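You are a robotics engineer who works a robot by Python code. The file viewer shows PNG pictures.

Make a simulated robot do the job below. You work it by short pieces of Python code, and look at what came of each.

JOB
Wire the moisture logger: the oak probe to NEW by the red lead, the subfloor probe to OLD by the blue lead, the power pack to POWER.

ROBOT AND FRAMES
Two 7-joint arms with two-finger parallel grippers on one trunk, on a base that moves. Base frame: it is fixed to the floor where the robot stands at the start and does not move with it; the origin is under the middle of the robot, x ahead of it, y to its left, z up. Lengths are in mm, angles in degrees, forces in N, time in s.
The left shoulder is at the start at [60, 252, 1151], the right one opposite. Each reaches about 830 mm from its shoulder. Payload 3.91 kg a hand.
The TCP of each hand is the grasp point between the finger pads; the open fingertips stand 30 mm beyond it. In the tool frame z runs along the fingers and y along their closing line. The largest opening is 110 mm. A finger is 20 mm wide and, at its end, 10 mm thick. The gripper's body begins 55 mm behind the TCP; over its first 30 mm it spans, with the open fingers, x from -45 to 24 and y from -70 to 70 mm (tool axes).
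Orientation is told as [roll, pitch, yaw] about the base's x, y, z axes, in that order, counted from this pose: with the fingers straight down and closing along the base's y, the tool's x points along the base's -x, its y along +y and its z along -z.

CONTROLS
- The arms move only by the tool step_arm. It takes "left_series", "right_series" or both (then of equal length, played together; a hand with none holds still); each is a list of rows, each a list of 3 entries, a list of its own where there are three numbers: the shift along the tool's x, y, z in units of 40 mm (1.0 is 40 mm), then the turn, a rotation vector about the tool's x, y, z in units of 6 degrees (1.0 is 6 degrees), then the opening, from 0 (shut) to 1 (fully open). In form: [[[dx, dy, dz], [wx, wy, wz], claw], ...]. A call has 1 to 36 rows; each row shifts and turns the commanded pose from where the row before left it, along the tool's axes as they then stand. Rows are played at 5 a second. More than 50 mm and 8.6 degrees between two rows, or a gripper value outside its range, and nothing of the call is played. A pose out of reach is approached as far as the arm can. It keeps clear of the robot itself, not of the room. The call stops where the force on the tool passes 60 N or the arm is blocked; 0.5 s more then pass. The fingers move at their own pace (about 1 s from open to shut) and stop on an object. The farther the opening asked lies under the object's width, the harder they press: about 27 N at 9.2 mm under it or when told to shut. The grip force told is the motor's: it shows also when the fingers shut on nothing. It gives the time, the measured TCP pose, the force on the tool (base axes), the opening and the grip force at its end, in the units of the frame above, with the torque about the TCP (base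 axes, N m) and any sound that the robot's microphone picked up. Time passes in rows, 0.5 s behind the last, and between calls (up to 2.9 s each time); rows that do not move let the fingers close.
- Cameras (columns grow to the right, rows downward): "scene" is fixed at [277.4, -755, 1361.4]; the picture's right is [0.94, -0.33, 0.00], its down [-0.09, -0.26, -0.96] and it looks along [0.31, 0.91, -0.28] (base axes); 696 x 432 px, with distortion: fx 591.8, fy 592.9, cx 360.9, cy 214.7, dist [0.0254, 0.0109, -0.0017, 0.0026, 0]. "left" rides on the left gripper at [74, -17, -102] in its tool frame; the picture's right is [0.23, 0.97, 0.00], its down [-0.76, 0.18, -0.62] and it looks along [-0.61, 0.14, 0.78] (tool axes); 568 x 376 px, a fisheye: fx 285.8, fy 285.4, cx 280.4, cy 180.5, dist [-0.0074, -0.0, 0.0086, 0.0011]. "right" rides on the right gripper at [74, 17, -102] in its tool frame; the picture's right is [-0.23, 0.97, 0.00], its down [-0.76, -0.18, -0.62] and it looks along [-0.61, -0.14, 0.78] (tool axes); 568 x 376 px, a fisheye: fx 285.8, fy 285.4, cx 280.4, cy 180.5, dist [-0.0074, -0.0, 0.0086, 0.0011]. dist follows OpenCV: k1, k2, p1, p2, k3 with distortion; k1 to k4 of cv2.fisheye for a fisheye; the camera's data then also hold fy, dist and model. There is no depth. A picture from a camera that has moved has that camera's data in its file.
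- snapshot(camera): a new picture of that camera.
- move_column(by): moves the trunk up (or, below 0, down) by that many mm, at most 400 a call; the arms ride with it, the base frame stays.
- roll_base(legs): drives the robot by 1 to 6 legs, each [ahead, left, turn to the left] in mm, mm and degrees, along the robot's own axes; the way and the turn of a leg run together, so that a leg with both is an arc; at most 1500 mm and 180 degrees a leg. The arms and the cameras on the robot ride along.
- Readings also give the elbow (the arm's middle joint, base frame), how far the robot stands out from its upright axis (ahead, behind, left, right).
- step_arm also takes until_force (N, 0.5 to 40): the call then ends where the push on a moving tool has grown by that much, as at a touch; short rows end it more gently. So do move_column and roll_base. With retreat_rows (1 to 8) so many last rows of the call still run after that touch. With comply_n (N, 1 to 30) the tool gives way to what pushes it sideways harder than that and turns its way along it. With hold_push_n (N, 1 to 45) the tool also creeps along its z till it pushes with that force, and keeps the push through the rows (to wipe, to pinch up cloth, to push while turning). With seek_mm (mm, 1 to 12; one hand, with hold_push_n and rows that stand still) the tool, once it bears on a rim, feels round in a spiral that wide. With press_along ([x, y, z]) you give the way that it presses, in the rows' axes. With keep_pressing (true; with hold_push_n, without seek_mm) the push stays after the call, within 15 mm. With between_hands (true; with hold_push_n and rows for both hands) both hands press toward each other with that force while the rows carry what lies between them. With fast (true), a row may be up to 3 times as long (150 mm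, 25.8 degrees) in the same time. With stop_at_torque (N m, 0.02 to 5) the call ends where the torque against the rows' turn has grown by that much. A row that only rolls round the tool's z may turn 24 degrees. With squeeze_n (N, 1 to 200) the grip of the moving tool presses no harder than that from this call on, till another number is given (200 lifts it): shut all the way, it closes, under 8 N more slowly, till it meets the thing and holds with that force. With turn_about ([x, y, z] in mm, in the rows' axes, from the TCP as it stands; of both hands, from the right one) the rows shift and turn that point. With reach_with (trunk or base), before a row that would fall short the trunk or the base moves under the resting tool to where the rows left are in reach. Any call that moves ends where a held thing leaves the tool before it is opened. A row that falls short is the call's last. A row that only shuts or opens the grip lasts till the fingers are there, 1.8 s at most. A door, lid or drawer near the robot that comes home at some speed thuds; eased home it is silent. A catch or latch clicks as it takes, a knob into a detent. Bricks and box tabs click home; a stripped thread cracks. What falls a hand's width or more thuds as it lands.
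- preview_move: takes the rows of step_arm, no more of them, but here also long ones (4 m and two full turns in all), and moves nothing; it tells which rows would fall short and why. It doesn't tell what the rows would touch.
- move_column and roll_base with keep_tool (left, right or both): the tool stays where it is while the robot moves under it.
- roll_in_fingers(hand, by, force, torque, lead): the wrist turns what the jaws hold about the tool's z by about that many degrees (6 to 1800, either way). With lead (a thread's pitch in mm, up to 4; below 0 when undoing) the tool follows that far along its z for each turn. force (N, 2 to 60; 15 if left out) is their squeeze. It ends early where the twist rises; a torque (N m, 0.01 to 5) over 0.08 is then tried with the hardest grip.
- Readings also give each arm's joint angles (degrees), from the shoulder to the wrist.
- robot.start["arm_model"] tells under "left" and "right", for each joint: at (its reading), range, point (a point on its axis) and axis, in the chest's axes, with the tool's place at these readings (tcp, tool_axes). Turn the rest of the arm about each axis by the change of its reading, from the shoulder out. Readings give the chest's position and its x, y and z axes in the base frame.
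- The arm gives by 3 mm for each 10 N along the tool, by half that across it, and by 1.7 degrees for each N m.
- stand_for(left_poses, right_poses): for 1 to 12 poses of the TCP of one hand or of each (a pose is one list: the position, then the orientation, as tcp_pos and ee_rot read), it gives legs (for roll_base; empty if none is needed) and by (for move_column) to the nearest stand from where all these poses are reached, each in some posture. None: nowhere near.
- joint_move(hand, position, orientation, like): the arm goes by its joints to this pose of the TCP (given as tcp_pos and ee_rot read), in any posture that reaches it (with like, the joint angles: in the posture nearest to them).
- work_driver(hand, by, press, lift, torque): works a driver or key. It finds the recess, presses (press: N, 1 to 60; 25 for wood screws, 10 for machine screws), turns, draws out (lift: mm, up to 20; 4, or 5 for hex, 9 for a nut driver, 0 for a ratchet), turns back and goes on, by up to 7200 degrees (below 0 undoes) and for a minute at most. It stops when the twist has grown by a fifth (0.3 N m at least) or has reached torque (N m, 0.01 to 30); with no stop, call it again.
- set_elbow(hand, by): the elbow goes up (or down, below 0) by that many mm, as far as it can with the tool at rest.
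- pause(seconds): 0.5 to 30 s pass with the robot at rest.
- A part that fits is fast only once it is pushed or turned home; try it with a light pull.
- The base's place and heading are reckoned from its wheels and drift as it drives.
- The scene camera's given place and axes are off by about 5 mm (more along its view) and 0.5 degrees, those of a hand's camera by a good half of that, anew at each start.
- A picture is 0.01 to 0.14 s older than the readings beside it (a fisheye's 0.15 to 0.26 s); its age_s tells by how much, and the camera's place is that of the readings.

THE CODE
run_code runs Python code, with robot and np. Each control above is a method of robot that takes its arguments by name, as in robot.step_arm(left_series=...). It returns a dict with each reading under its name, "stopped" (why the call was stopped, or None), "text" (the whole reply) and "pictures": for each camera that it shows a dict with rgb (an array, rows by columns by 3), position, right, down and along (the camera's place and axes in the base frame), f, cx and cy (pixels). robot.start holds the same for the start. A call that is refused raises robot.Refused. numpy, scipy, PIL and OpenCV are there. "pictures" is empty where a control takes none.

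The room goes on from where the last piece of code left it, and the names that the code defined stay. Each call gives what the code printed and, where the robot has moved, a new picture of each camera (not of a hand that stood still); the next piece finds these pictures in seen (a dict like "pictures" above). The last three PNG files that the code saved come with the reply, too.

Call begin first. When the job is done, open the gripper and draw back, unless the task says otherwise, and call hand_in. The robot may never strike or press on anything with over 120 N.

Request:
begin()

```text
The code runs in /workdir/runs/start0.
time: 0.0
left_tcp_pos: [358.6, 373.0, 1184.9]
left_ee_rot: [0.0, 0.1, 0.1]
left_contact_force: [-1.4, -0.1, -0.1]
left_torque: [0.04, -0.02, 0.0]
left_width: 109.8
left_finger_force: 0.1
left_joint angles: [21.7, 120.2, 27.7, 115.8, 127.2, -95.2, 36.1]
left_elbow: [97.6, 530.6, 1329.3]
right_tcp_pos: [420.7, -349.1, 1239.2]
right_ee_rot: [0.0, 0.1, 0.0]
right_contact_force: [0.0, 0.1, -0.2]
right_torque: [-0.03, -0.05, 0.02]
right_width: 110.2
right_finger_force: 0.0
right_joint angles: [12.4, 135.6, 31.5, 97.9, 135.5, -93.8, 27.8]
right_elbow: [144.6, -472.5, 1388.5]
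trunk travel left (down, up): [-413.0, 101.0]
robot x, y, heading: [0.7, 0.4, 0.2]
stands out: [471.0, 285.0, 613.0, 554.0]
chest position: [42.5, -0.4, 1158.8]
chest axes: [[0.9033, 0.0, -0.4291], [0.0, 1.0, 0.0], [0.4291, 0.0, 0.9033]]
at 0 s; pictures: scene, right, left
```

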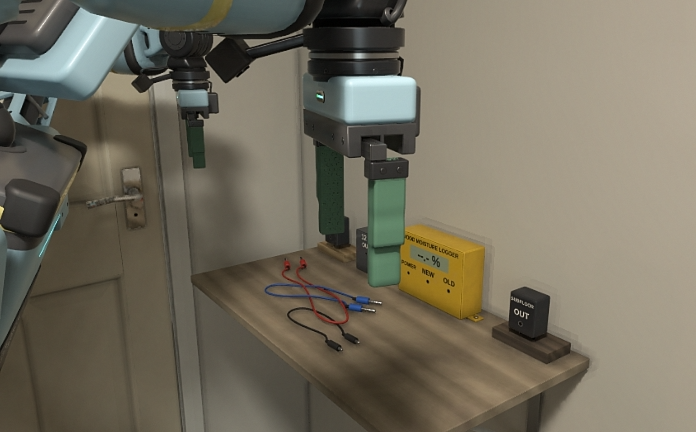

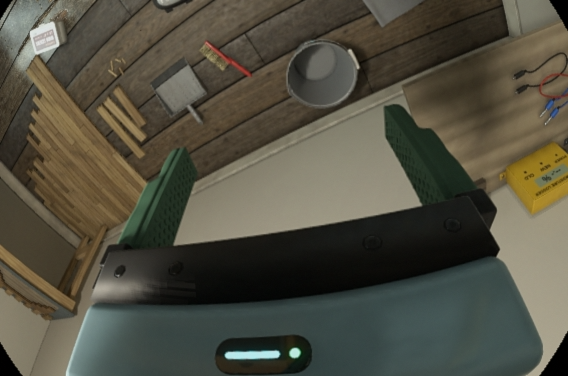

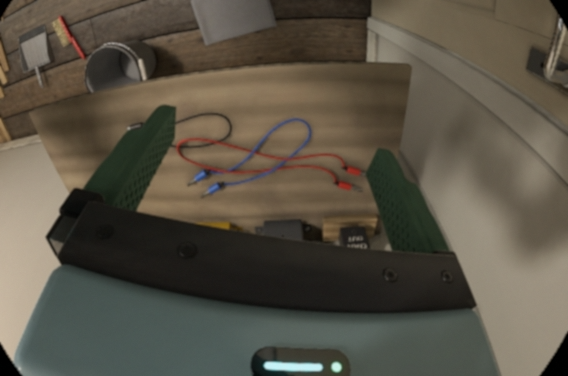

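```python
import numpy as np, cv2, json
from PIL import Image
from scipy.spatial.transform import Rotation as Rot
S=robot.start
print(S.keys())
for k,v in S['pictures'].items():
    print(k,{a:(b if a!='rgb' else b.shape) for a,b in v.items()})
print(S['arm_model'])
def save(name,rgb,box=None,s=3):
    im=Image.fromarray(np.asarray(rgb).astype(np.uint8))
    if box: im=im.crop(box)
    im=im.resize((int(im.width*s),int(im.height*s)),Image.BICUBIC); im.save(name)
save('a.png',S['pictures']['scene']['rgb'],(180,190,600,432),3.5)
save('b.png',S['pictures']['left']['rgb'],(20,40,440,260),3.5)
```

```text
dict_keys(['stopped', 'text', 'time', 'left_tcp_pos', 'left_ee_rot', 'left_contact_force', 'left_torque', 'left_width', 'left_finger_force', 'left_joint angles', 'left_elbow', 'right_tcp_pos', 'right_ee_rot', 'right_contact_force', 'right_torque', 'right_width', 'right_finger_force', 'right_joint angles', 'right_elbow', 'trunk travel left (down, up)', 'robot x, y, heading', 'stands out', 'chest position', 'chest axes', 'pictures', 'arm_model'])
scene {'position': array([ 277.4, -755. , 1361.4]), 'right': array([ 0.9449, -0.3275,  0.    ]), 'down': array([-0.0903, -0.2606, -0.9612]), 'along': array([ 0.3148,  0.9082, -0.2758]), 'f': 591.8, 'cx': 360.9, 'cy': 214.7, 'fy': 592.9, 'dist': array([ 0.0254,  0.0109, -0.0017,  0.0026,  0.    ]), 'model': 'radial', 'age_s': 0.074, 'rgb': (432, 696, 3)}
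right {'position': array([ 348. , -333.2, 1342. ]), 'right': array([2.278e-01, 9.737e-01, 2.000e-04]), 'down': array([ 0.7609, -0.1781,  0.6239]), 'along': array([ 0.6075, -0.1419, -0.7815]), 'f': 285.8, 'cx': 280.4, 'cy': 180.5, 'fy': 285.4, 'dist': array([-0.0074, -0.    ,  0.0086,  0.0011]), 'model': 'fisheye', 'age_s': 0.231, 'rgb': (376, 568, 3)}
left {'position': array([ 285.2,  356.2, 1287.1]), 'right': array([-2.268e-01,  9.739e-01, -8.000e-04]), 'down': array([0.7607, 0.1777, 0.6243]), 'along': array([ 0.6081,  0.141 , -0.7812]), 'f': 285.8, 'cx': 280.4, 'cy': 180.5, 'fy': 285.4, 'dist': array([-0.0074, -0.    ,  0.0086,  0.0011]), 'model': 'fisheye', 'age_s': 0.243, 'rgb': (376, 568, 3)}
{'left': {'at': [21.72, 120.2, 27.69, 115.79, 127.16, -95.22, 36.09], 'range': [[-66.0, 170.0], [-23.0, 147.0], [-147.0, 147.0], [2.0, 144.0], [-164.0, 164.0], [-115.0, 115.0], [-172.0, 172.0]], 'point': [[20.0, 182.0, 0.0], [20.0, 252.0, 0.0], [1.4, 338.3, 46.7], [-21.7, 532.6, 176.5], [49.7, 495.3, 240.3], [193.4, 372.8, 329.7], [217.0, 372.7, 280.0]], 'axis': [[0.0, -1.0, 0.0], [0.929, 0.0, 0.37], [0.1861, -0.8643, -0.4673], [0.7148, 0.4454, -0.5391], [-0.6879, 0.5865, -0.4276], [-0.532, -0.8082, -0.2526], [-0.4292, 0.0002, 0.9032]], 'slides': [False, False, False, False, False, False, False], 'tcp': [274.9, 372.7, 158.0], 'tool_axes': [[-0.9032, -0.0002, -0.4292], [0.0, 1.0, -0.0003], [0.4292, -0.0002, -0.9032]]}, 'right': {'at': [12.36, 135.6, 31.46, 97.87, 135.5, -93.79, 27.78], 'range': [[-66.0, 170.0], [-23.0, 147.0], [-147.0, 147.0], [2.0, 144.0], [-164.0, 164.0], [-115.0, 115.0], [-172.0, 172.0]], 'point': [[20.0, -182.0, 0.0], [20.0, -252.0, 0.0], [4.7, -321.9, 69.7], [-8.3, -473.6, 248.5], [65.9, -447.2, 314.5], [226.5, -350.0, 406.1], [250.1, -350.0, 356.5]], 'axis':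 [[0.0, -1.0, 0.0], [-0.9768, 0.0, -0.2141], [-0.153, -0.6996, 0.6979], [-0.6376, 0.6095, 0.4712], [0.7689, 0.4652, 0.4386], [0.421, -0.8847, 0.2003], [0.4293, -0.0001, -0.9032]], 'slides': [False, False, False, False, False, False, False], 'tcp': [308.1, -350.0, 234.5], 'tool_axes': [[-0.9032, -0.0001, -0.4293], [0.0, 1.0, -0.0002], [0.4293, -0.0001, -0.9032]]}}
at 0 s; pictures: a.png, b.png
```

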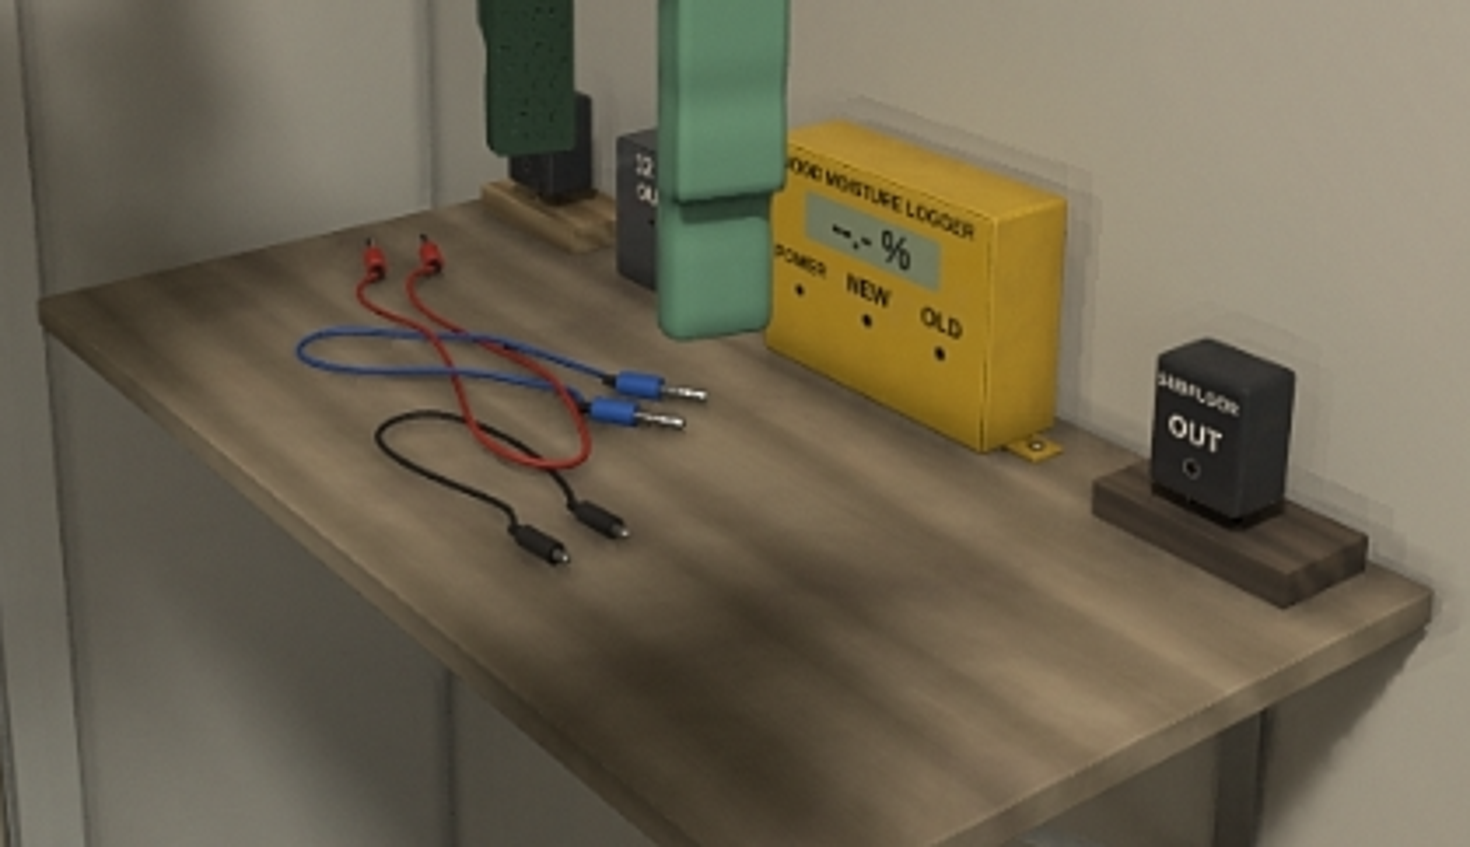

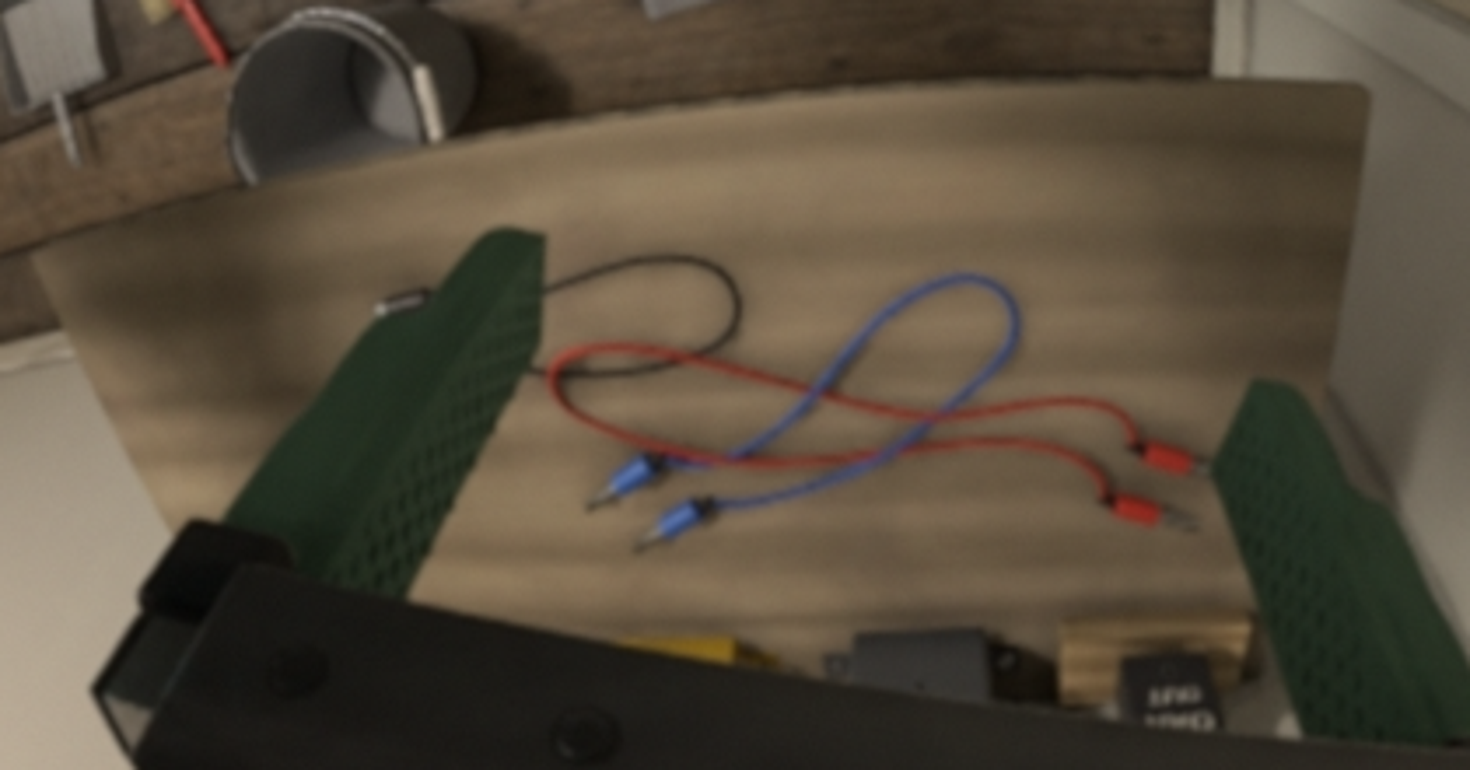

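```python
R0=np.diag([-1.,1,-1])
def e2R(e): return Rot.from_euler('xyz',e,degrees=True).as_matrix()@R0
def R2e(R): return Rot.from_matrix(R@R0).as_euler('xyz',degrees=True)
def camR(c): 
    M=np.array([c['right'],c['down'],c['along']],float).T
    u,s,vt=np.linalg.svd(M); return u@vt
def Kof(c): return np.array([[c['f'],0,c['cx']],[0,c['fy'],c['cy']],[0,0,1.]])
def ray(c,uv):
    p=np.array(uv,float).reshape(-1,1,2)
    if c['model']=='fisheye': n=cv2.fisheye.undistortPoints(p,Kof(c),np.array(c['dist'],float).reshape(4,1))
    else: n=cv2.undistortPoints(p,Kof(c),np.array(c['dist'],float))
    n=n.reshape(-1,2); d=np.c_[n,np.ones(len(n))]@camR(c).T
    d/=np.linalg.norm(d,axis=1,keepdims=True)
    return d[0] if np.ndim(uv)==1 else d
def proj(c,P):
    Q=(np.array(P,float).reshape(-1,3)-c['position'])@camR(c)
    if c['model']=='fisheye':
        r=np.hypot(Q[:,0],Q[:,1]); th=np.arctan2(r,Q[:,2]); k=c['dist']
        td=th*(1+k[0]*th**2+k[1]*th**4+k[2]*th**6+k[3]*th**8); s=td/np.maximum(r,1e-9)
        uv=np.c_[c['f']*Q[:,0]*s+c['cx'],c['fy']*Q[:,1]*s+c['cy']]
    else:
        uv=cv2.projectPoints(Q,np.zeros(3),np.zeros(3),Kof(c),np.array(c['dist'],float))[0].reshape(-1,2)
    return uv[0] if np.ndim(P)==1 else uv
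def tri(obs):
    A=np.zeros((3,3));b=np.zeros(3)
    for c,uv in obs:
        d=ray(c,uv);M=np.eye(3)-np.outer(d,d);A+=M;b+=M@c['position']
    P=np.linalg.solve(A,b)
    return P,[np.round(proj(c,P)-np.array(uv),1) for c,uv in obs]
def onplane(c,uv,ax,val):
    d=ray(c,uv);t=(val-c['position'][ax])/d[ax];return c['position']+t*d
np.set_printoptions(precision=1,suppress=True)
sc=S['pictures']['scene'];lc=S['pictures']['left'];rc=S['pictures']['right']
def A(x,y): return (180+x/3.5-.5,190+y/3.5-.5)
def B(x,y): return (20+x/3.5-.5,40+y/3.5-.5)
for n,a,b in [('red1',A(373,262),B(1165,458)),('red2',A(430,255),B(1135,510)),('blue1',A(612,411),B(632,477)),('blue2',A(640,385),B(678,520)),('corner',A(40,300),B(1368,88)),('blk',A(538,543),B(405,303))]:
    print(n,tri([(sc,a),(lc,b)]))
```

```text
red1 (array([550. , 556.7, 862.8]), [array([ 2.9, -2.4]), array([ 0.7, -4.7])])
red2 (array([588. , 553.1, 864.1]), [array([ 2.5, -2.2]), array([ 0.5, -4.1])])
blue1 (array([628.7, 279.7, 862. ]), [array([ 3.1, -3.1]), array([ 0.6, -4.5])])
blue2 (array([654.6, 307.6, 862.1]), [array([ 2.6, -2.8]), array([ 0.5, -4. ])])
corner (array([332.3, 587.6, 847.8]), [array([ 3.5, -0.9]), array([ 1.4, -4.4])])
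blk (array([545.4, 147.9, 858.8]), [array([ 3.6, -2.8]), array([ 0.6, -4.4])])
at 0 s; pictures: none, as the robot has not moved
```

```python
for n,a in [('cornerFL',A(40,300)),('cornerBR',A(1432,592)),('edgeR',A(935,845)),('edgeF',A(680,845)),('edgeF2',A(400,596)),('edgeL',A(480,200)),('logL',A(768,346)),('logR',A(984,451)),('logRB',A(1055,428)),('subFL',A(1093,515)),('subFR',A(1287,606)),('subBR',A(1366,570)),('pp',A(620,275)),('oakFR',A(578,252))]:
    print(n,onplane(sc,a,2,855))
for n,b in [('cornerFL',B(1368,88)),('cornerFR',B(30,255)),('edge',B(700,100)),('ppL',B(985,630)),('ppR',B(855,635)),('logL',B(735,640)),('oakL',B(1250,620)),('oakR',B(1060,625))]:
    print(n,onplane(lc,b,2,855))
save('a.png',rc['rgb'],(380,0,568,230),4)
```

```text
cornerFL [323.6 566.  855. ]
cornerBR [929.1 -36.9 855. ]
edgeR [ 615.9 -134.4  855. ]
edgeF [ 521.9 -102.4  855. ]
edgeF2 [461.1 118.6 855. ]
edgeL [647.2 665.  855. ]
logL [744.1 340.3 855. ]
logR [800.  166.9 855. ]
logRB [851.8 180.  855. ]
subFL [817.3  82.7 855. ]
subFR [855.8 -25.9 855. ]
subBR [913.   -9.4 855. ]
pp [696.4 484.8 855. ]
oakFR [683. 536. 855.]
cornerFL [339.5 584.6 855. ]
cornerFR [ 561.6 -141.   855. ]
edge [425.  291.2 855. ]
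ppL [718.1 502.9 855. ]
ppR [741.1 424.4 855. ]
logL [764.5 350.5 855. ]
oakL [674.2 670.2 855. ]
oakR [703.6 547.9 855. ]
at 0 s; pictures: a.png
```

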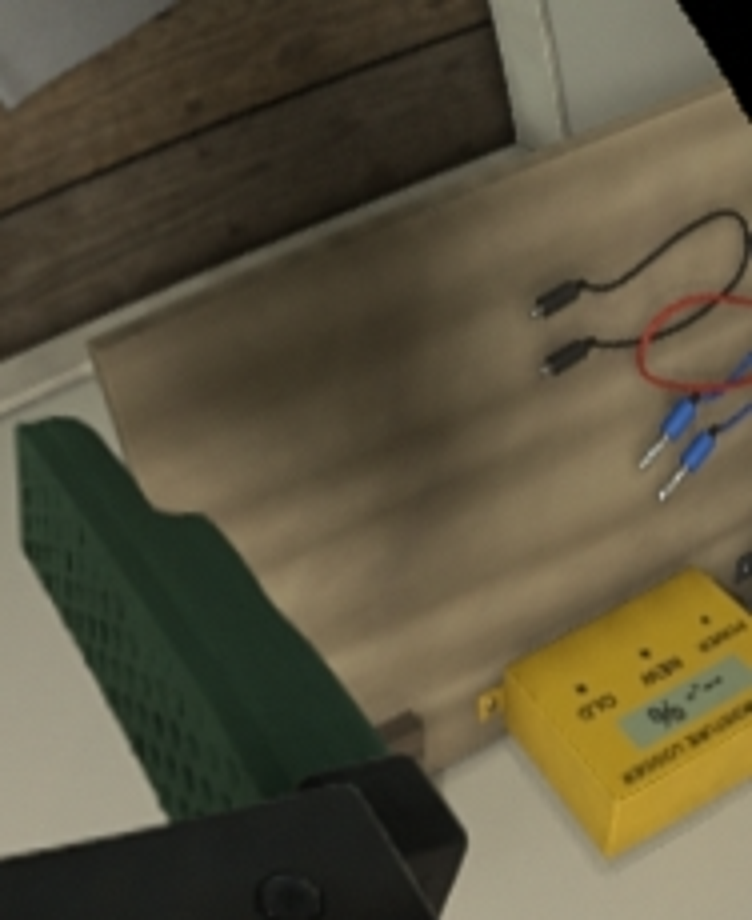

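```python
th=np.radians(17.0); U=np.array([np.cos(th),np.sin(th),0]); V=np.array([-np.sin(th),np.cos(th),0]); Z=np.array([0,0,1.])
def uvz(P): return np.array([P@U,P@V,P[2]])
for n,c,p in [('wallfloor',lc,(367,18)),('wallfloor2',lc,(366,60)),('doorfloor',lc,(371,2)),('pad1',lc,(204,44)),('pad2',lc,(276,25)),('bucket',lc,(130,80)),('Rwall',rc,(508,36)),('Rpad',rc,(382,26)),('Rbucket',rc,(318,65)),('Rskirt',rc,(300,115)),('Rskirt',rc,(400,88))]:
    P=onplane(c,p,2,0);print(n,P,uvz(P))
print(tri([(sc,(130,195)),(lc,(548,65))]))
save('a.png',lc['rgb'],None,2.5);save('b.png',sc['rgb'],None,2);save('c.png',rc['rgb'],None,2.5)
```

```text
wallfloor [307.6 751.7   0. ] [513.9 628.9   0. ]
wallfloor2 [500.3 812.3   0. ] [715.9 630.5   0. ]
doorfloor [230.  746.2   0. ] [438.1 646.4   0. ]
pad1 [596.6  73.7   0. ] [ 592.1 -103.9    0. ]
pad2 [451.4 374.3   0. ] [541.1 226.    0. ]
bucket [ 826.  -299.3    0. ] [ 702.4 -527.7    0. ]
Rwall [682.2 879.6   0. ] [909.5 641.8   0. ]
Rpad [598.4  96.3   0. ] [600.4 -82.9   0. ]
Rbucket [ 745.2 -241.8    0. ] [ 642.  -449.1    0. ]
Rskirt [ 992.3 -379.7    0. ] [ 838.  -653.2    0. ]
Rskirt [935.2 165.2   0. ] [ 942.6 -115.5    0. ]
(array([ 221.8,  690.4, 1021. ]), [array([6.6, 0.5]), array([ 5.7, -8.8])])
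at 0 s; pictures: a.png, b.png, c.png
```

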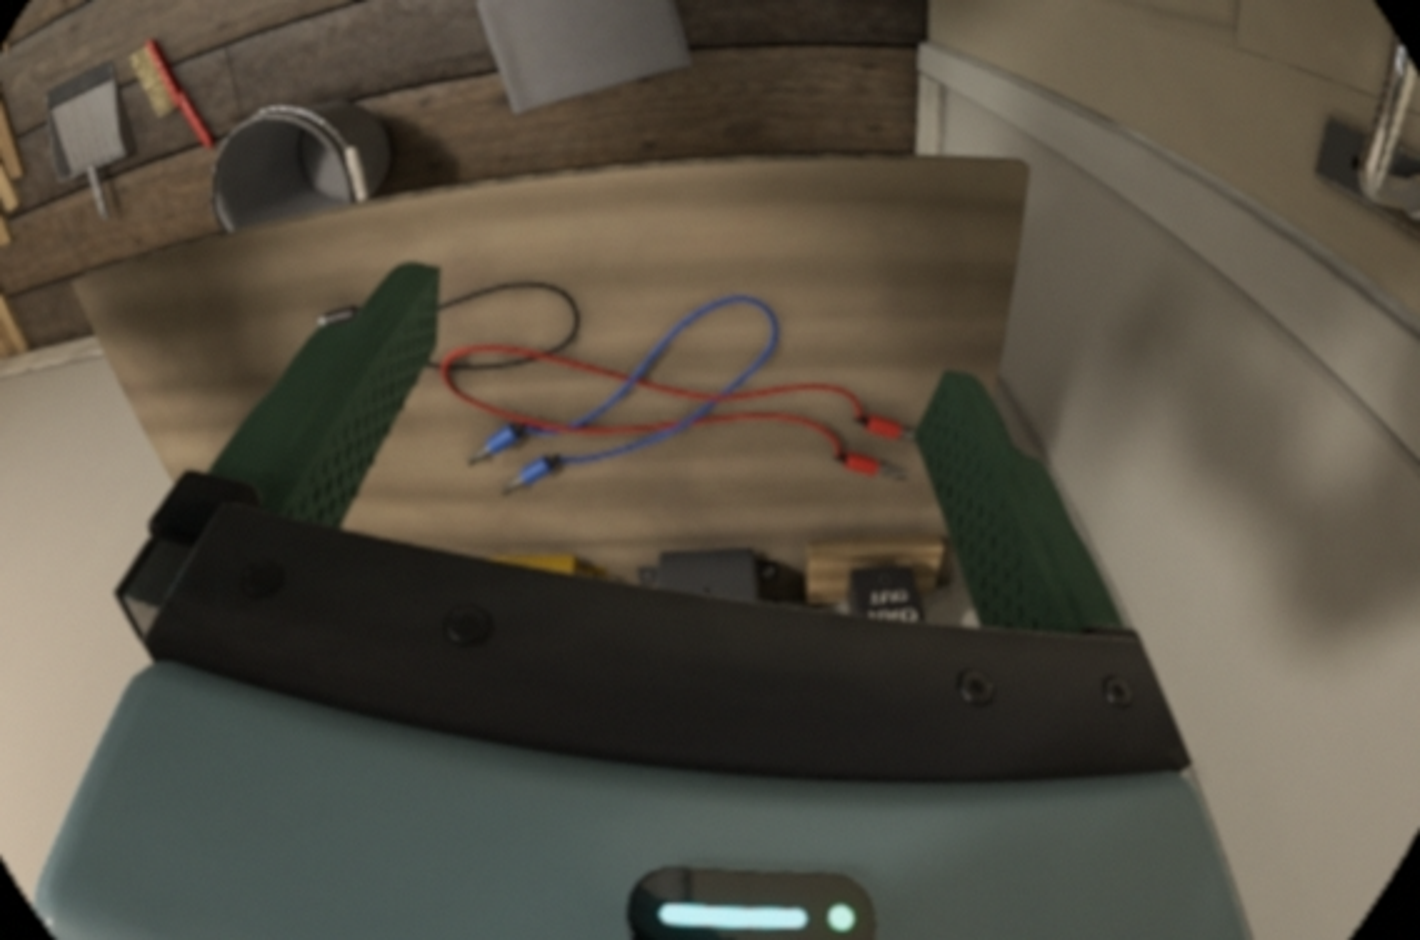

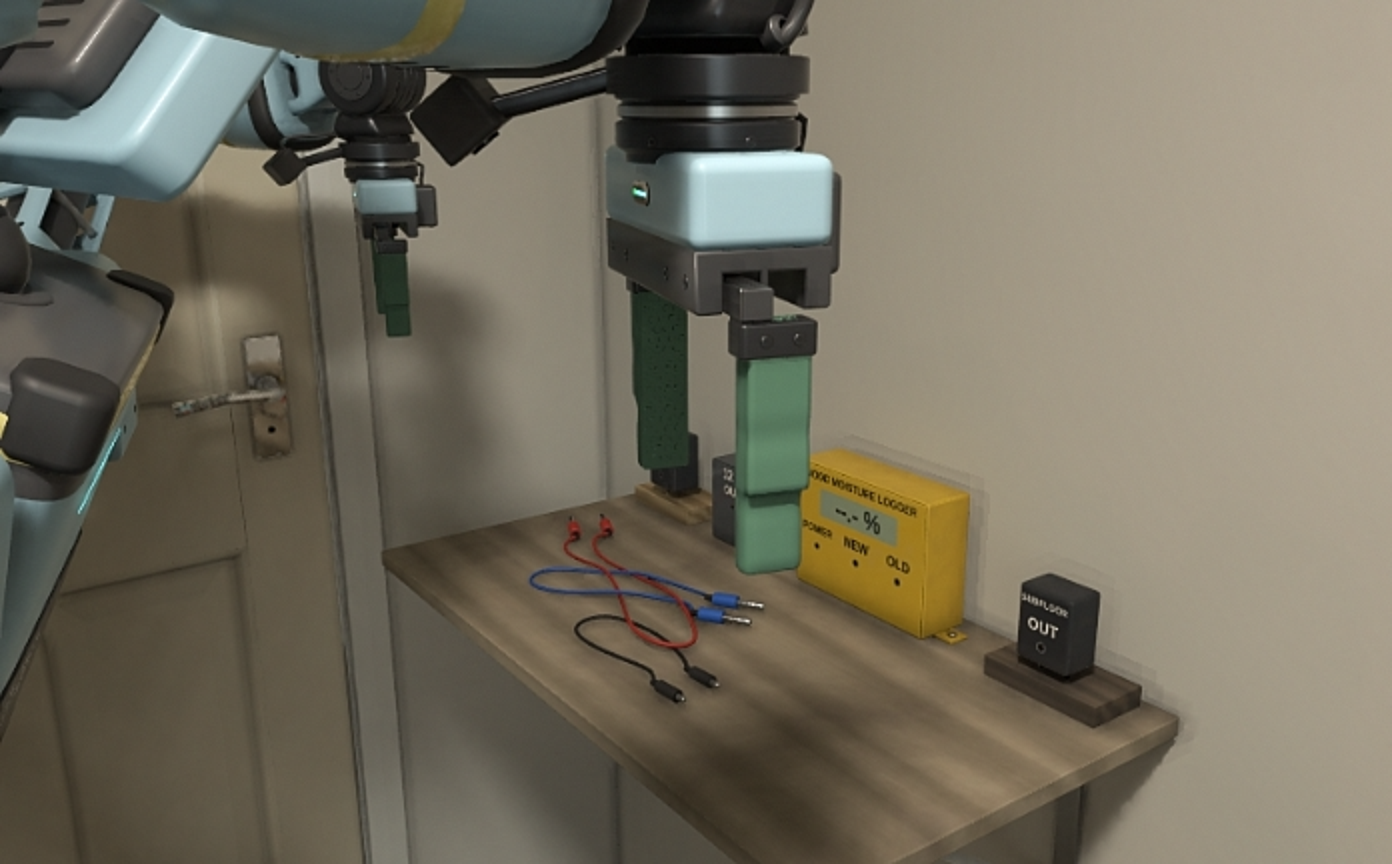

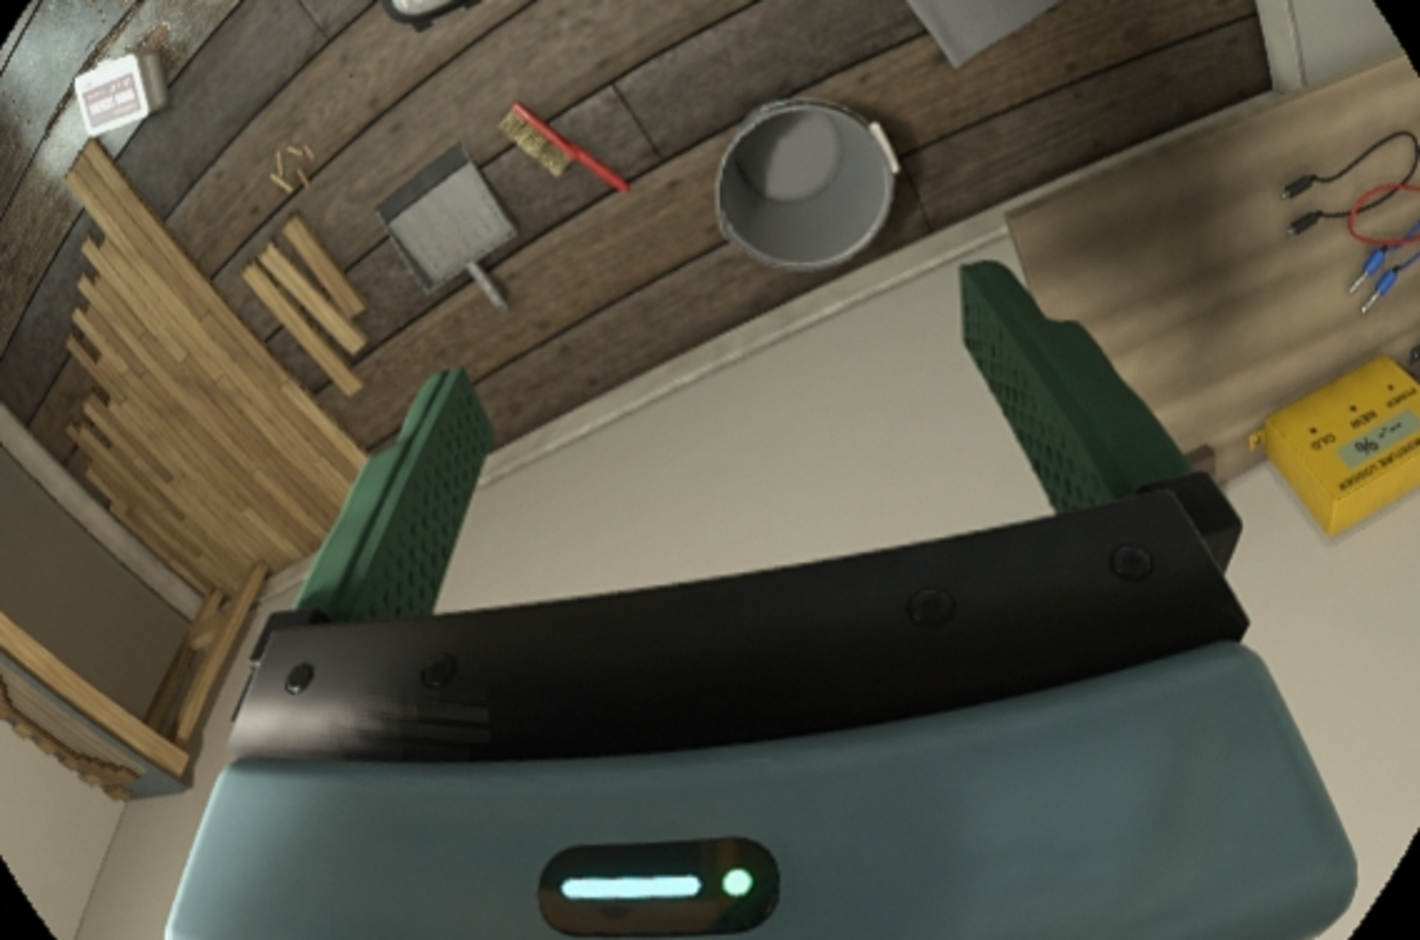

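```python
ST={'last':S}
def upd(r):
    if 'left_tcp_pos' in r: ST['last']=r
    return r
def pose(h):
    r=ST['last'];return np.array(r[h+'_tcp_pos'],float),e2R(r[h+'_ee_rot'])
GR={'left':1.0,'right':1.0}
def rows_to(p0,Ra,p1,Rb,claw,step=30,ang=6,n=None):
    rv=Rot.from_matrix(Ra.T@Rb).as_rotvec()
    if n is None: n=max(1,int(np.ceil(max(np.linalg.norm(p1-p0)/step,np.degrees(np.linalg.norm(rv))/ang))))
    rows=[];R=Ra.copy();dR=Rot.from_rotvec(rv/n).as_matrix()
    for i in range(n):
        d=R.T@((p1-p0)/n)
        rows.append([list(map(float,d/40)),list(map(float,np.degrees(rv/n)/6)),float(claw)]);R=R@dR
    return rows
def asR(e): 
    e=np.array(e,float);return e if e.shape==(3,3) else e2R(e)
def path_rows(h,wps,claw=None,step=30,ang=6):
    p,R=pose(h);rows=[]
    c=GR[h] if claw is None else claw
    for (q,e) in wps:
        q=np.array(q,float);Rb=R if e is None else asR(e)
        rows+=rows_to(p,R,q,Rb,c,step,ang);p,R=q,Rb
    return rows
def brief(r,h=None):
    for k in ([h] if h else ['left','right']):
        print(k,'pos',r[k+'_tcp_pos'],'uvz',uvz(np.array(r[k+'_tcp_pos'])),'rot',r[k+'_ee_rot'],'F',r[k+'_contact_force'],'T',r[k+'_torque'],'w',r[k+'_width'],r[k+'_finger_force'],'\n   J',r[k+'_joint angles'],'elbow uvz',uvz(np.array(r[k+'_elbow'])))
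    print('  t',r['time'],'stopped',r['stopped'],{k:v for k,v in r.items() if 'sound' in k or 'heard' in k})
def still(c,n=1): return [[[0,0,0],[0,0,0],float(c)] for _ in range(n)]
def go(h,wps,claw=None,step=30,ang=6,hold=1,quiet=False,**kw):
    rows=path_rows(h,wps,claw,step,ang)
    if claw is not None: GR[h]=claw
    rows+=still(GR[h],hold)
    while rows:
        r=upd(robot.step_arm(**{h+'_series':rows[:36]},**kw));rows=rows[36:]
        if r['stopped']: break
    if not quiet: brief(r,h)
    return r
def prev(h,wps):
    p,R=pose(h);rows=[]
    rows=path_rows(h,wps,None,45,8)
    r=robot.preview_move(**{h+'_series':rows[:36]});print(len(rows),r['text']);return r
def W(u,v,z): return u*U+v*V+z*Z
prev('right',[((420,-250,1239),(0,25,0))])
for nm,ps in [('sub',list(W(785,-215,925))+[0,-25,17]),('new',list(W(785,10,925))+[0,-25,17]),('oak',list(W(785,380,925))+[0,-25,17])]:
    print(nm,'L',robot.stand_for(left_poses=[[float(x) for x in ps]])['text'])
    print(nm,'R',robot.stand_for(right_poses=[[float(x) for x in ps]])['text'])
```

```text
4 every row is in reach
sub L legs: [[225.0, -75.0, 0.0]]
by: 0.0
sub R legs: [[225.0, 75.0, 0.0]]
by: 0.0
new L legs: [[150.0, 0.0, 0.0]]
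by: 0.0
new R legs: [[225.0, 150.0, 0.0]]
by: 0.0
oak L legs: [[75.0, 75.0, 0.0]]
by: 0.0
oak R legs: [[150.0, 375.0, 0.0], [0.0, 0.0, 15.0]]
by: 0.0
at 0 s; pictures: scene
```

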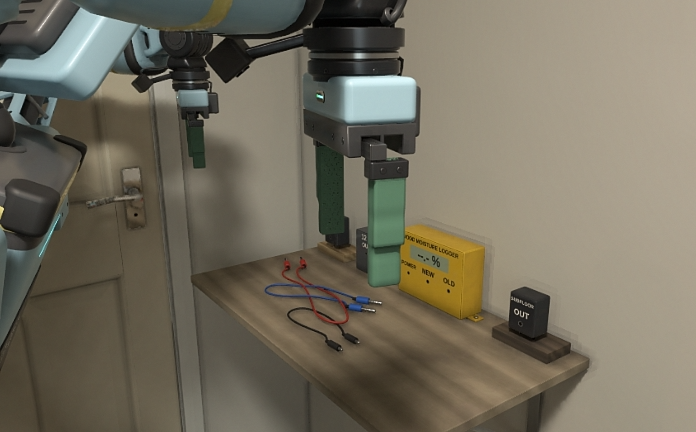

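```python
r=go('right',[((400,-170,1150),(0,25,0))])
print(r['text'])
```

```text
right pos [399.5, -170.7, 1149.8] uvz [ 332.1 -280.  1149.8] rot [-0.3, 25.0, 0.0] F [0.8, 1.3, 0.2] T [-0.01, -0.02, 0.0] w 110.2 0.1 
   J [-24.6, 146.3, 65.8, 99.1, 143.0, -99.6, 58.0] elbow uvz [ 157.8 -482.4 1328.9]
  t 2.0 stopped None {}
time: 2.0
left_tcp_pos: [358.2, 372.7, 1185.1]
left_ee_rot: [0.0, 0.1, 0.1]
left_contact_force: [-0.4, 0.2, 0.5]
left_torque: [-0.02, 0.01, 0.02]
left_width: 109.8
left_finger_force: 0.0
left_joint angles: [21.7, 120.2, 27.7, 115.8, 127.2, -95.2, 36.1]
left_elbow: [97.6, 530.6, 1329.3]
right_tcp_pos: [399.5, -170.7, 1149.8]
right_ee_rot: [-0.3, 25.0, 0.0]
right_contact_force: [0.8, 1.3, 0.2]
right_torque: [-0.01, -0.02, 0.0]
right_width: 110.2
right_finger_force: 0.1
right_joint angles: [-24.6, 146.3, 65.8, 99.1, 143.0, -99.6, 58.0]
right_elbow: [292.0, -415.2, 1328.9]
right joints allow a turn about the tool's z of: [110.0, -240.0]
trunk travel left (down, up): [-413.0, 101.0]
robot x, y, heading: [0.7, 0.4, 0.2]
stands out: [542.0, 286.0, 613.0, 490.0]
chest position: [42.1, -0.7, 1158.7]
chest axes: [[0.9034, 0.0001, -0.4288], [0.0, 1.0, 0.0002], [0.4288, -0.0002, 0.9034]]
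at 2 s; pictures: scene, right
```

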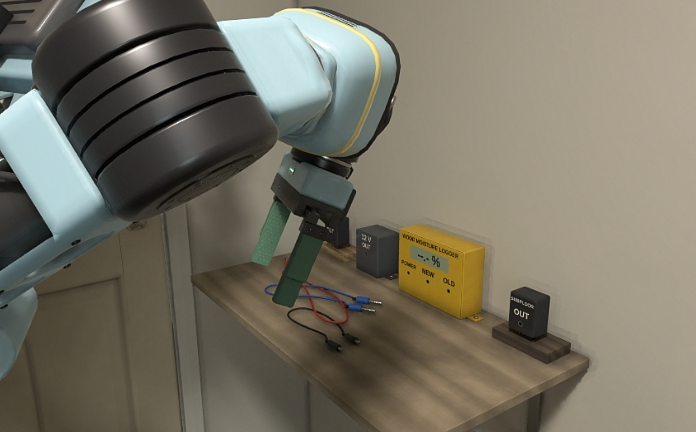

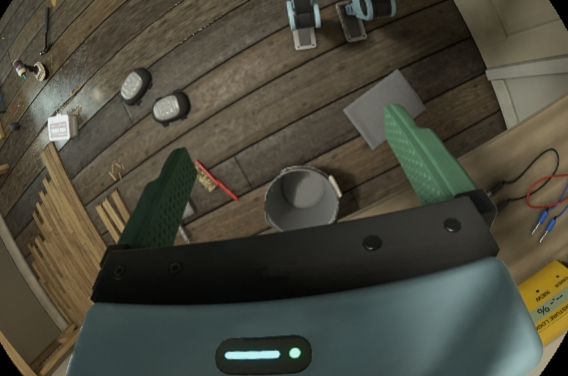

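```python
c=seen['right'];save('a.png',c['rgb'],(250,0,520,170),5)
for n,p in [('toeR',(305,48)),('toeL',(357,41)),('mat1',(344,110)),('mat2',(398,69)),('mat3',(425,106)),('mat4',(372,149)),('wall',(488,75)),('wall2',(465,25))]:
    P=onplane(c,p,2,10);print(n,P,uvz(P))
```

```text
toeR [  98.2 -115.    10. ] [  60.3 -138.7   10. ]
toeL [105.3 119.   10. ] [135.5  83.   10. ]
mat1 [402.8  -3.2  10. ] [ 384.3 -120.9   10. ]
mat2 [257.  279.6  10. ] [327.5 192.2  10. ]
mat3 [440.4 380.4  10. ] [532.3 235.   10. ]
mat4 [596.   92.7  10. ] [597.  -85.6  10. ]
wall [325.3 774.4  10. ] [537.5 645.4  10. ]
wall2 [ 67.9 694.7  10. ] [268.  644.5  10. ]
at 2 s; pictures: a.png
```

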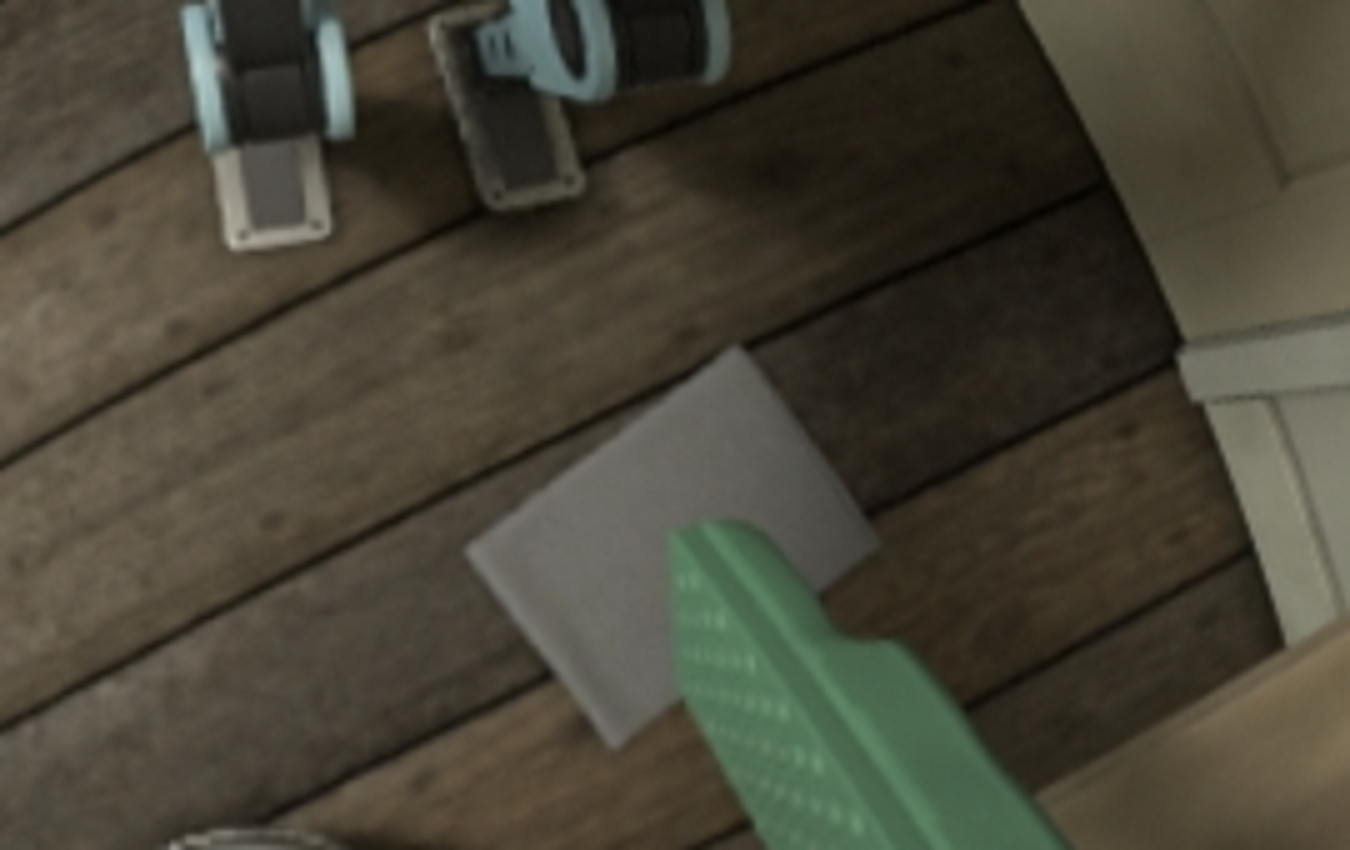

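```python
r=go('right',[((450,-250,1130),(0,-15,0))])
r=go('left',[((450,250,1130),(0,-15,0))])
print(r['stands out'])
r=upd(robot.set_elbow(hand='left',by=-100));brief(r,'left');print(r['stands out'],r['text'][-300:])
```

```text
right pos [450.4, -250.4, 1130.9] uvz [ 357.5 -371.1 1130.9] rot [0.3, -15.1, -0.3] F [0.1, -0.8, -0.4] T [0.01, 0.02, -0.01] w 110.2 0.0 
   J [-16.2, 127.4, 61.6, 118.9, 107.1, -79.8, 60.2] elbow uvz [  64.1 -544.2 1310.5]
  t 4.0 stopped None {}
left pos [449.4, 248.2, 1129.9] uvz [ 502.3  106.  1129.9] rot [-0.1, -15.2, -0.1] F [-0.6, 0.4, 0.1] T [-0.02, -0.01, 0.01] w 109.8 0.0 
   J [-0.2, 136.2, 40.9, 119.1, 116.2, -66.6, 54.7] elbow uvz [ 320.3  391.3 1369.4]
  t 5.8 stopped None {}
[479.0, 286.0, 547.0, 575.0]
left pos [449.8, 248.3, 1130.3] uvz [ 502.7  105.9 1130.3] rot [-0.2, -15.2, -0.1] F [0.3, -0.5, -0.1] T [0.01, 0.01, 0.03] w 109.8 0.1 
   J [-28.9, 124.8, 78.7, 119.0, 102.6, -89.1, 62.4] elbow uvz [ 379.8  416.8 1268.4]
  t 7.5 stopped None {}
[479.0, 286.0, 578.0, 575.0] 7, 107.6, -80.4, 60.0]
right_elbow: [219.2, -501.2, 1307.4]
trunk travel left (down, up): [-413.0, 101.0]
robot x, y, heading: [0.7, 0.4, 0.2]
stands out: [479.0, 286.0, 578.0, 575.0]
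chest position: [42.7, -0.2, 1155.3]
chest axes: [[0.9011, 0.0, -0.4336], [0.0, 1.0, 0.0001], [0.4336, 0.0, 0.9011]]
at 7 s; pictures: scene, right, left
```

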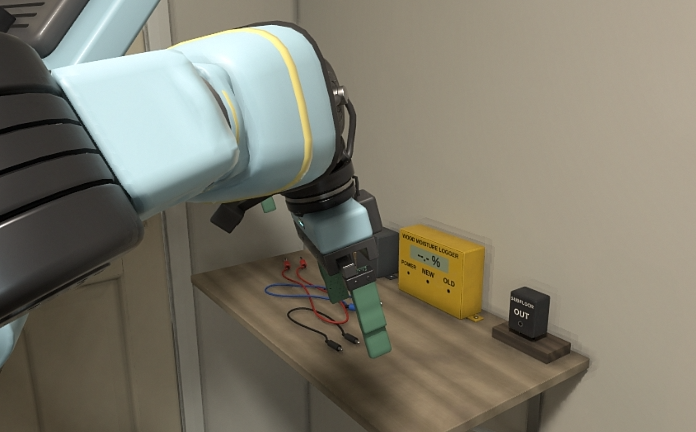

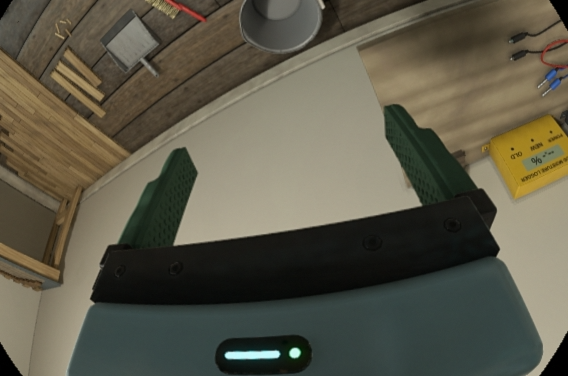

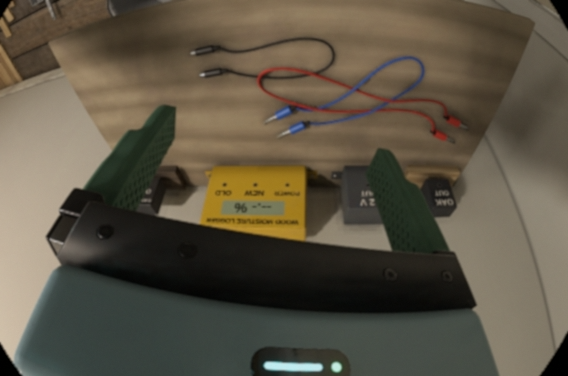

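```python
r=upd(robot.roll_base(legs=[[0,-42,0],[0,0,17],[165,0,0]]));print(r['text']);brief(r)
```

```text
time: 10.4
left_tcp_pos: [522.3, 376.9, 1128.1]
left_ee_rot: [0.0, -14.8, 16.9]
left_contact_force: [1.4, -0.3, -0.7]
left_torque: [-0.02, 0.06, -0.01]
left_width: 109.8
left_finger_force: 0.0
left_joint angles: [-28.9, 124.8, 78.5, 118.9, 102.7, -89.1, 62.3]
left_elbow: [242.0, 560.2, 1267.9]
right_tcp_pos: [668.3, -100.1, 1128.0]
right_ee_rot: [0.4, -14.7, 16.7]
right_contact_force: [1.0, -0.5, -0.9]
right_torque: [0.0, 0.06, -0.02]
right_width: 110.2
right_finger_force: 0.0
right_joint angles: [-15.6, 127.5, 62.0, 118.6, 107.6, -80.4, 60.0]
right_elbow: [513.9, -408.4, 1308.3]
trunk travel left (down, up): [-411.0, 103.0]
robot x, y, heading: [159.8, 5.2, 16.9]
stands out: [484.0, 283.0, 578.0, 575.0]
chest position: [205.3, 20.5, 1156.4]
chest axes: [[0.86, 0.263, -0.4373], [-0.2924, 0.9563, 0.0], [0.4182, 0.1278, 0.8993]]
left pos [522.3, 376.9, 1128.1] uvz [ 609.7  207.7 1128.1] rot [0.0, -14.8, 16.9] F [1.4, -0.3, -0.7] T [-0.02, 0.06, -0.01] w 109.8 0.0 
   J [-28.9, 124.8, 78.5, 118.9, 102.7, -89.1, 62.3] elbow uvz [ 395.2  465.  1267.9]
right pos [668.3, -100.1, 1128.0] uvz [ 609.8 -291.1 1128. ] rot [0.4, -14.7, 16.7] F [1.0, -0.5, -0.9] T [0.0, 0.06, -0.02] w 110.2 0.0 
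   J [-15.6, 127.5, 62.0, 118.6, 107.6, -80.4, 60.0] elbow uvz [ 372.  -540.8 1308.3]
  t 10.4 stopped None {}
at 10 s; pictures: scene, right, left
```

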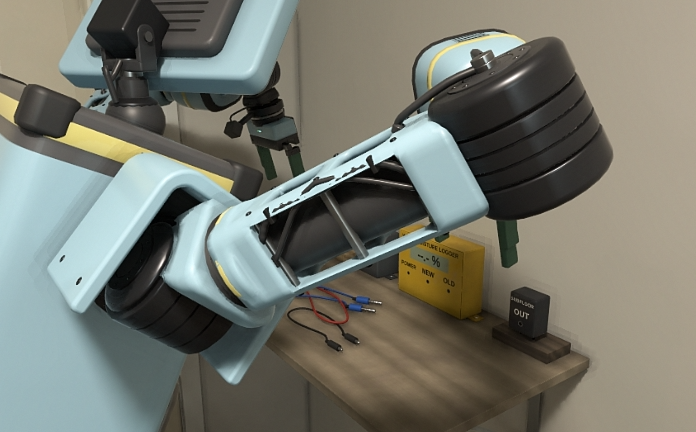

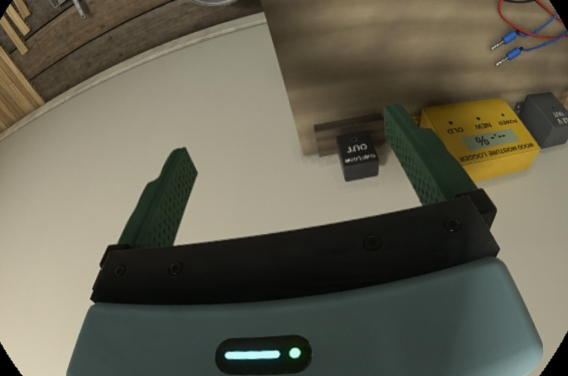

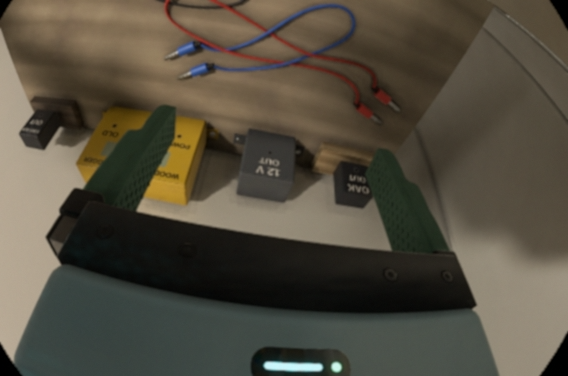

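```python
SH={}
def shot(h,tag):
    r=robot.snapshot(camera=h)
    upd(r)
    c=dict(r['pictures'][h]);c['hand']=h
    if h!='scene':
        p,R=pose(h);c['tp']=p;c['tR']=R
    c['rd']={k:v for k,v in ST['last'].items() if k!='pictures'}
    SH[tag]=c;return c
r=go('left',[(W(670,300,1000),(0,-25,17))],claw=1.0);c=shot('left','L1')
print(robot.snapshot(camera='left').keys())
r=go('left',[(W(700,320,960),(0,-30,17))]);c=shot('left','L2')
r=go('left',[(W(700,60,960),(0,-30,17))]);c=shot('left','L3')
for t,n in zip(['L1','L2','L3'],'abc'): save(n+'.png',SH[t]['rgb'],(0,0,568,300),2.5)
```

```text
left pos [548.8, 481.1, 1002.8] uvz [ 665.5  299.6 1002.8] rot [-0.1, -25.2, 17.0] F [0.1, -0.7, -0.6] T [-0.02, 0.02, -0.01] w 109.8 0.1 
   J [-42.7, 111.9, 68.4, 118.1, 76.6, -69.0, 52.8] elbow uvz [ 359.8  506.1 1196.5]
  t 12.3 stopped None {}
dict_keys(['stopped', 'text', 'taken', 'pictures'])
left pos [574.5, 510.6, 959.7] uvz [698.7 320.3 959.7] rot [0.0, -30.0, 17.0] F [-0.6, -0.3, 0.1] T [0.0, 0.01, 0.0] w 109.8 0.0 
   J [-47.9, 112.8, 64.9, 112.5, 68.4, -58.4, 52.7] elbow uvz [ 365.1  505.  1181.8]
  t 13.3 stopped None {}
left pos [648.9, 275.8, 960.7] uvz [701.2  74.  960.7] rot [0.0, -30.0, 17.0] F [-0.3, 0.5, 0.7] T [0.0, -0.03, -0.04] w 109.8 0.1 
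   J [-65.8, 146.7, 88.1, 110.8, 58.2, -82.0, 80.3] elbow uvz [ 510.2  369.6 1137.1]
  t 15.7 stopped None {}
at 16 s; pictures: scene, right, left, a.png, b.png, c.png
```

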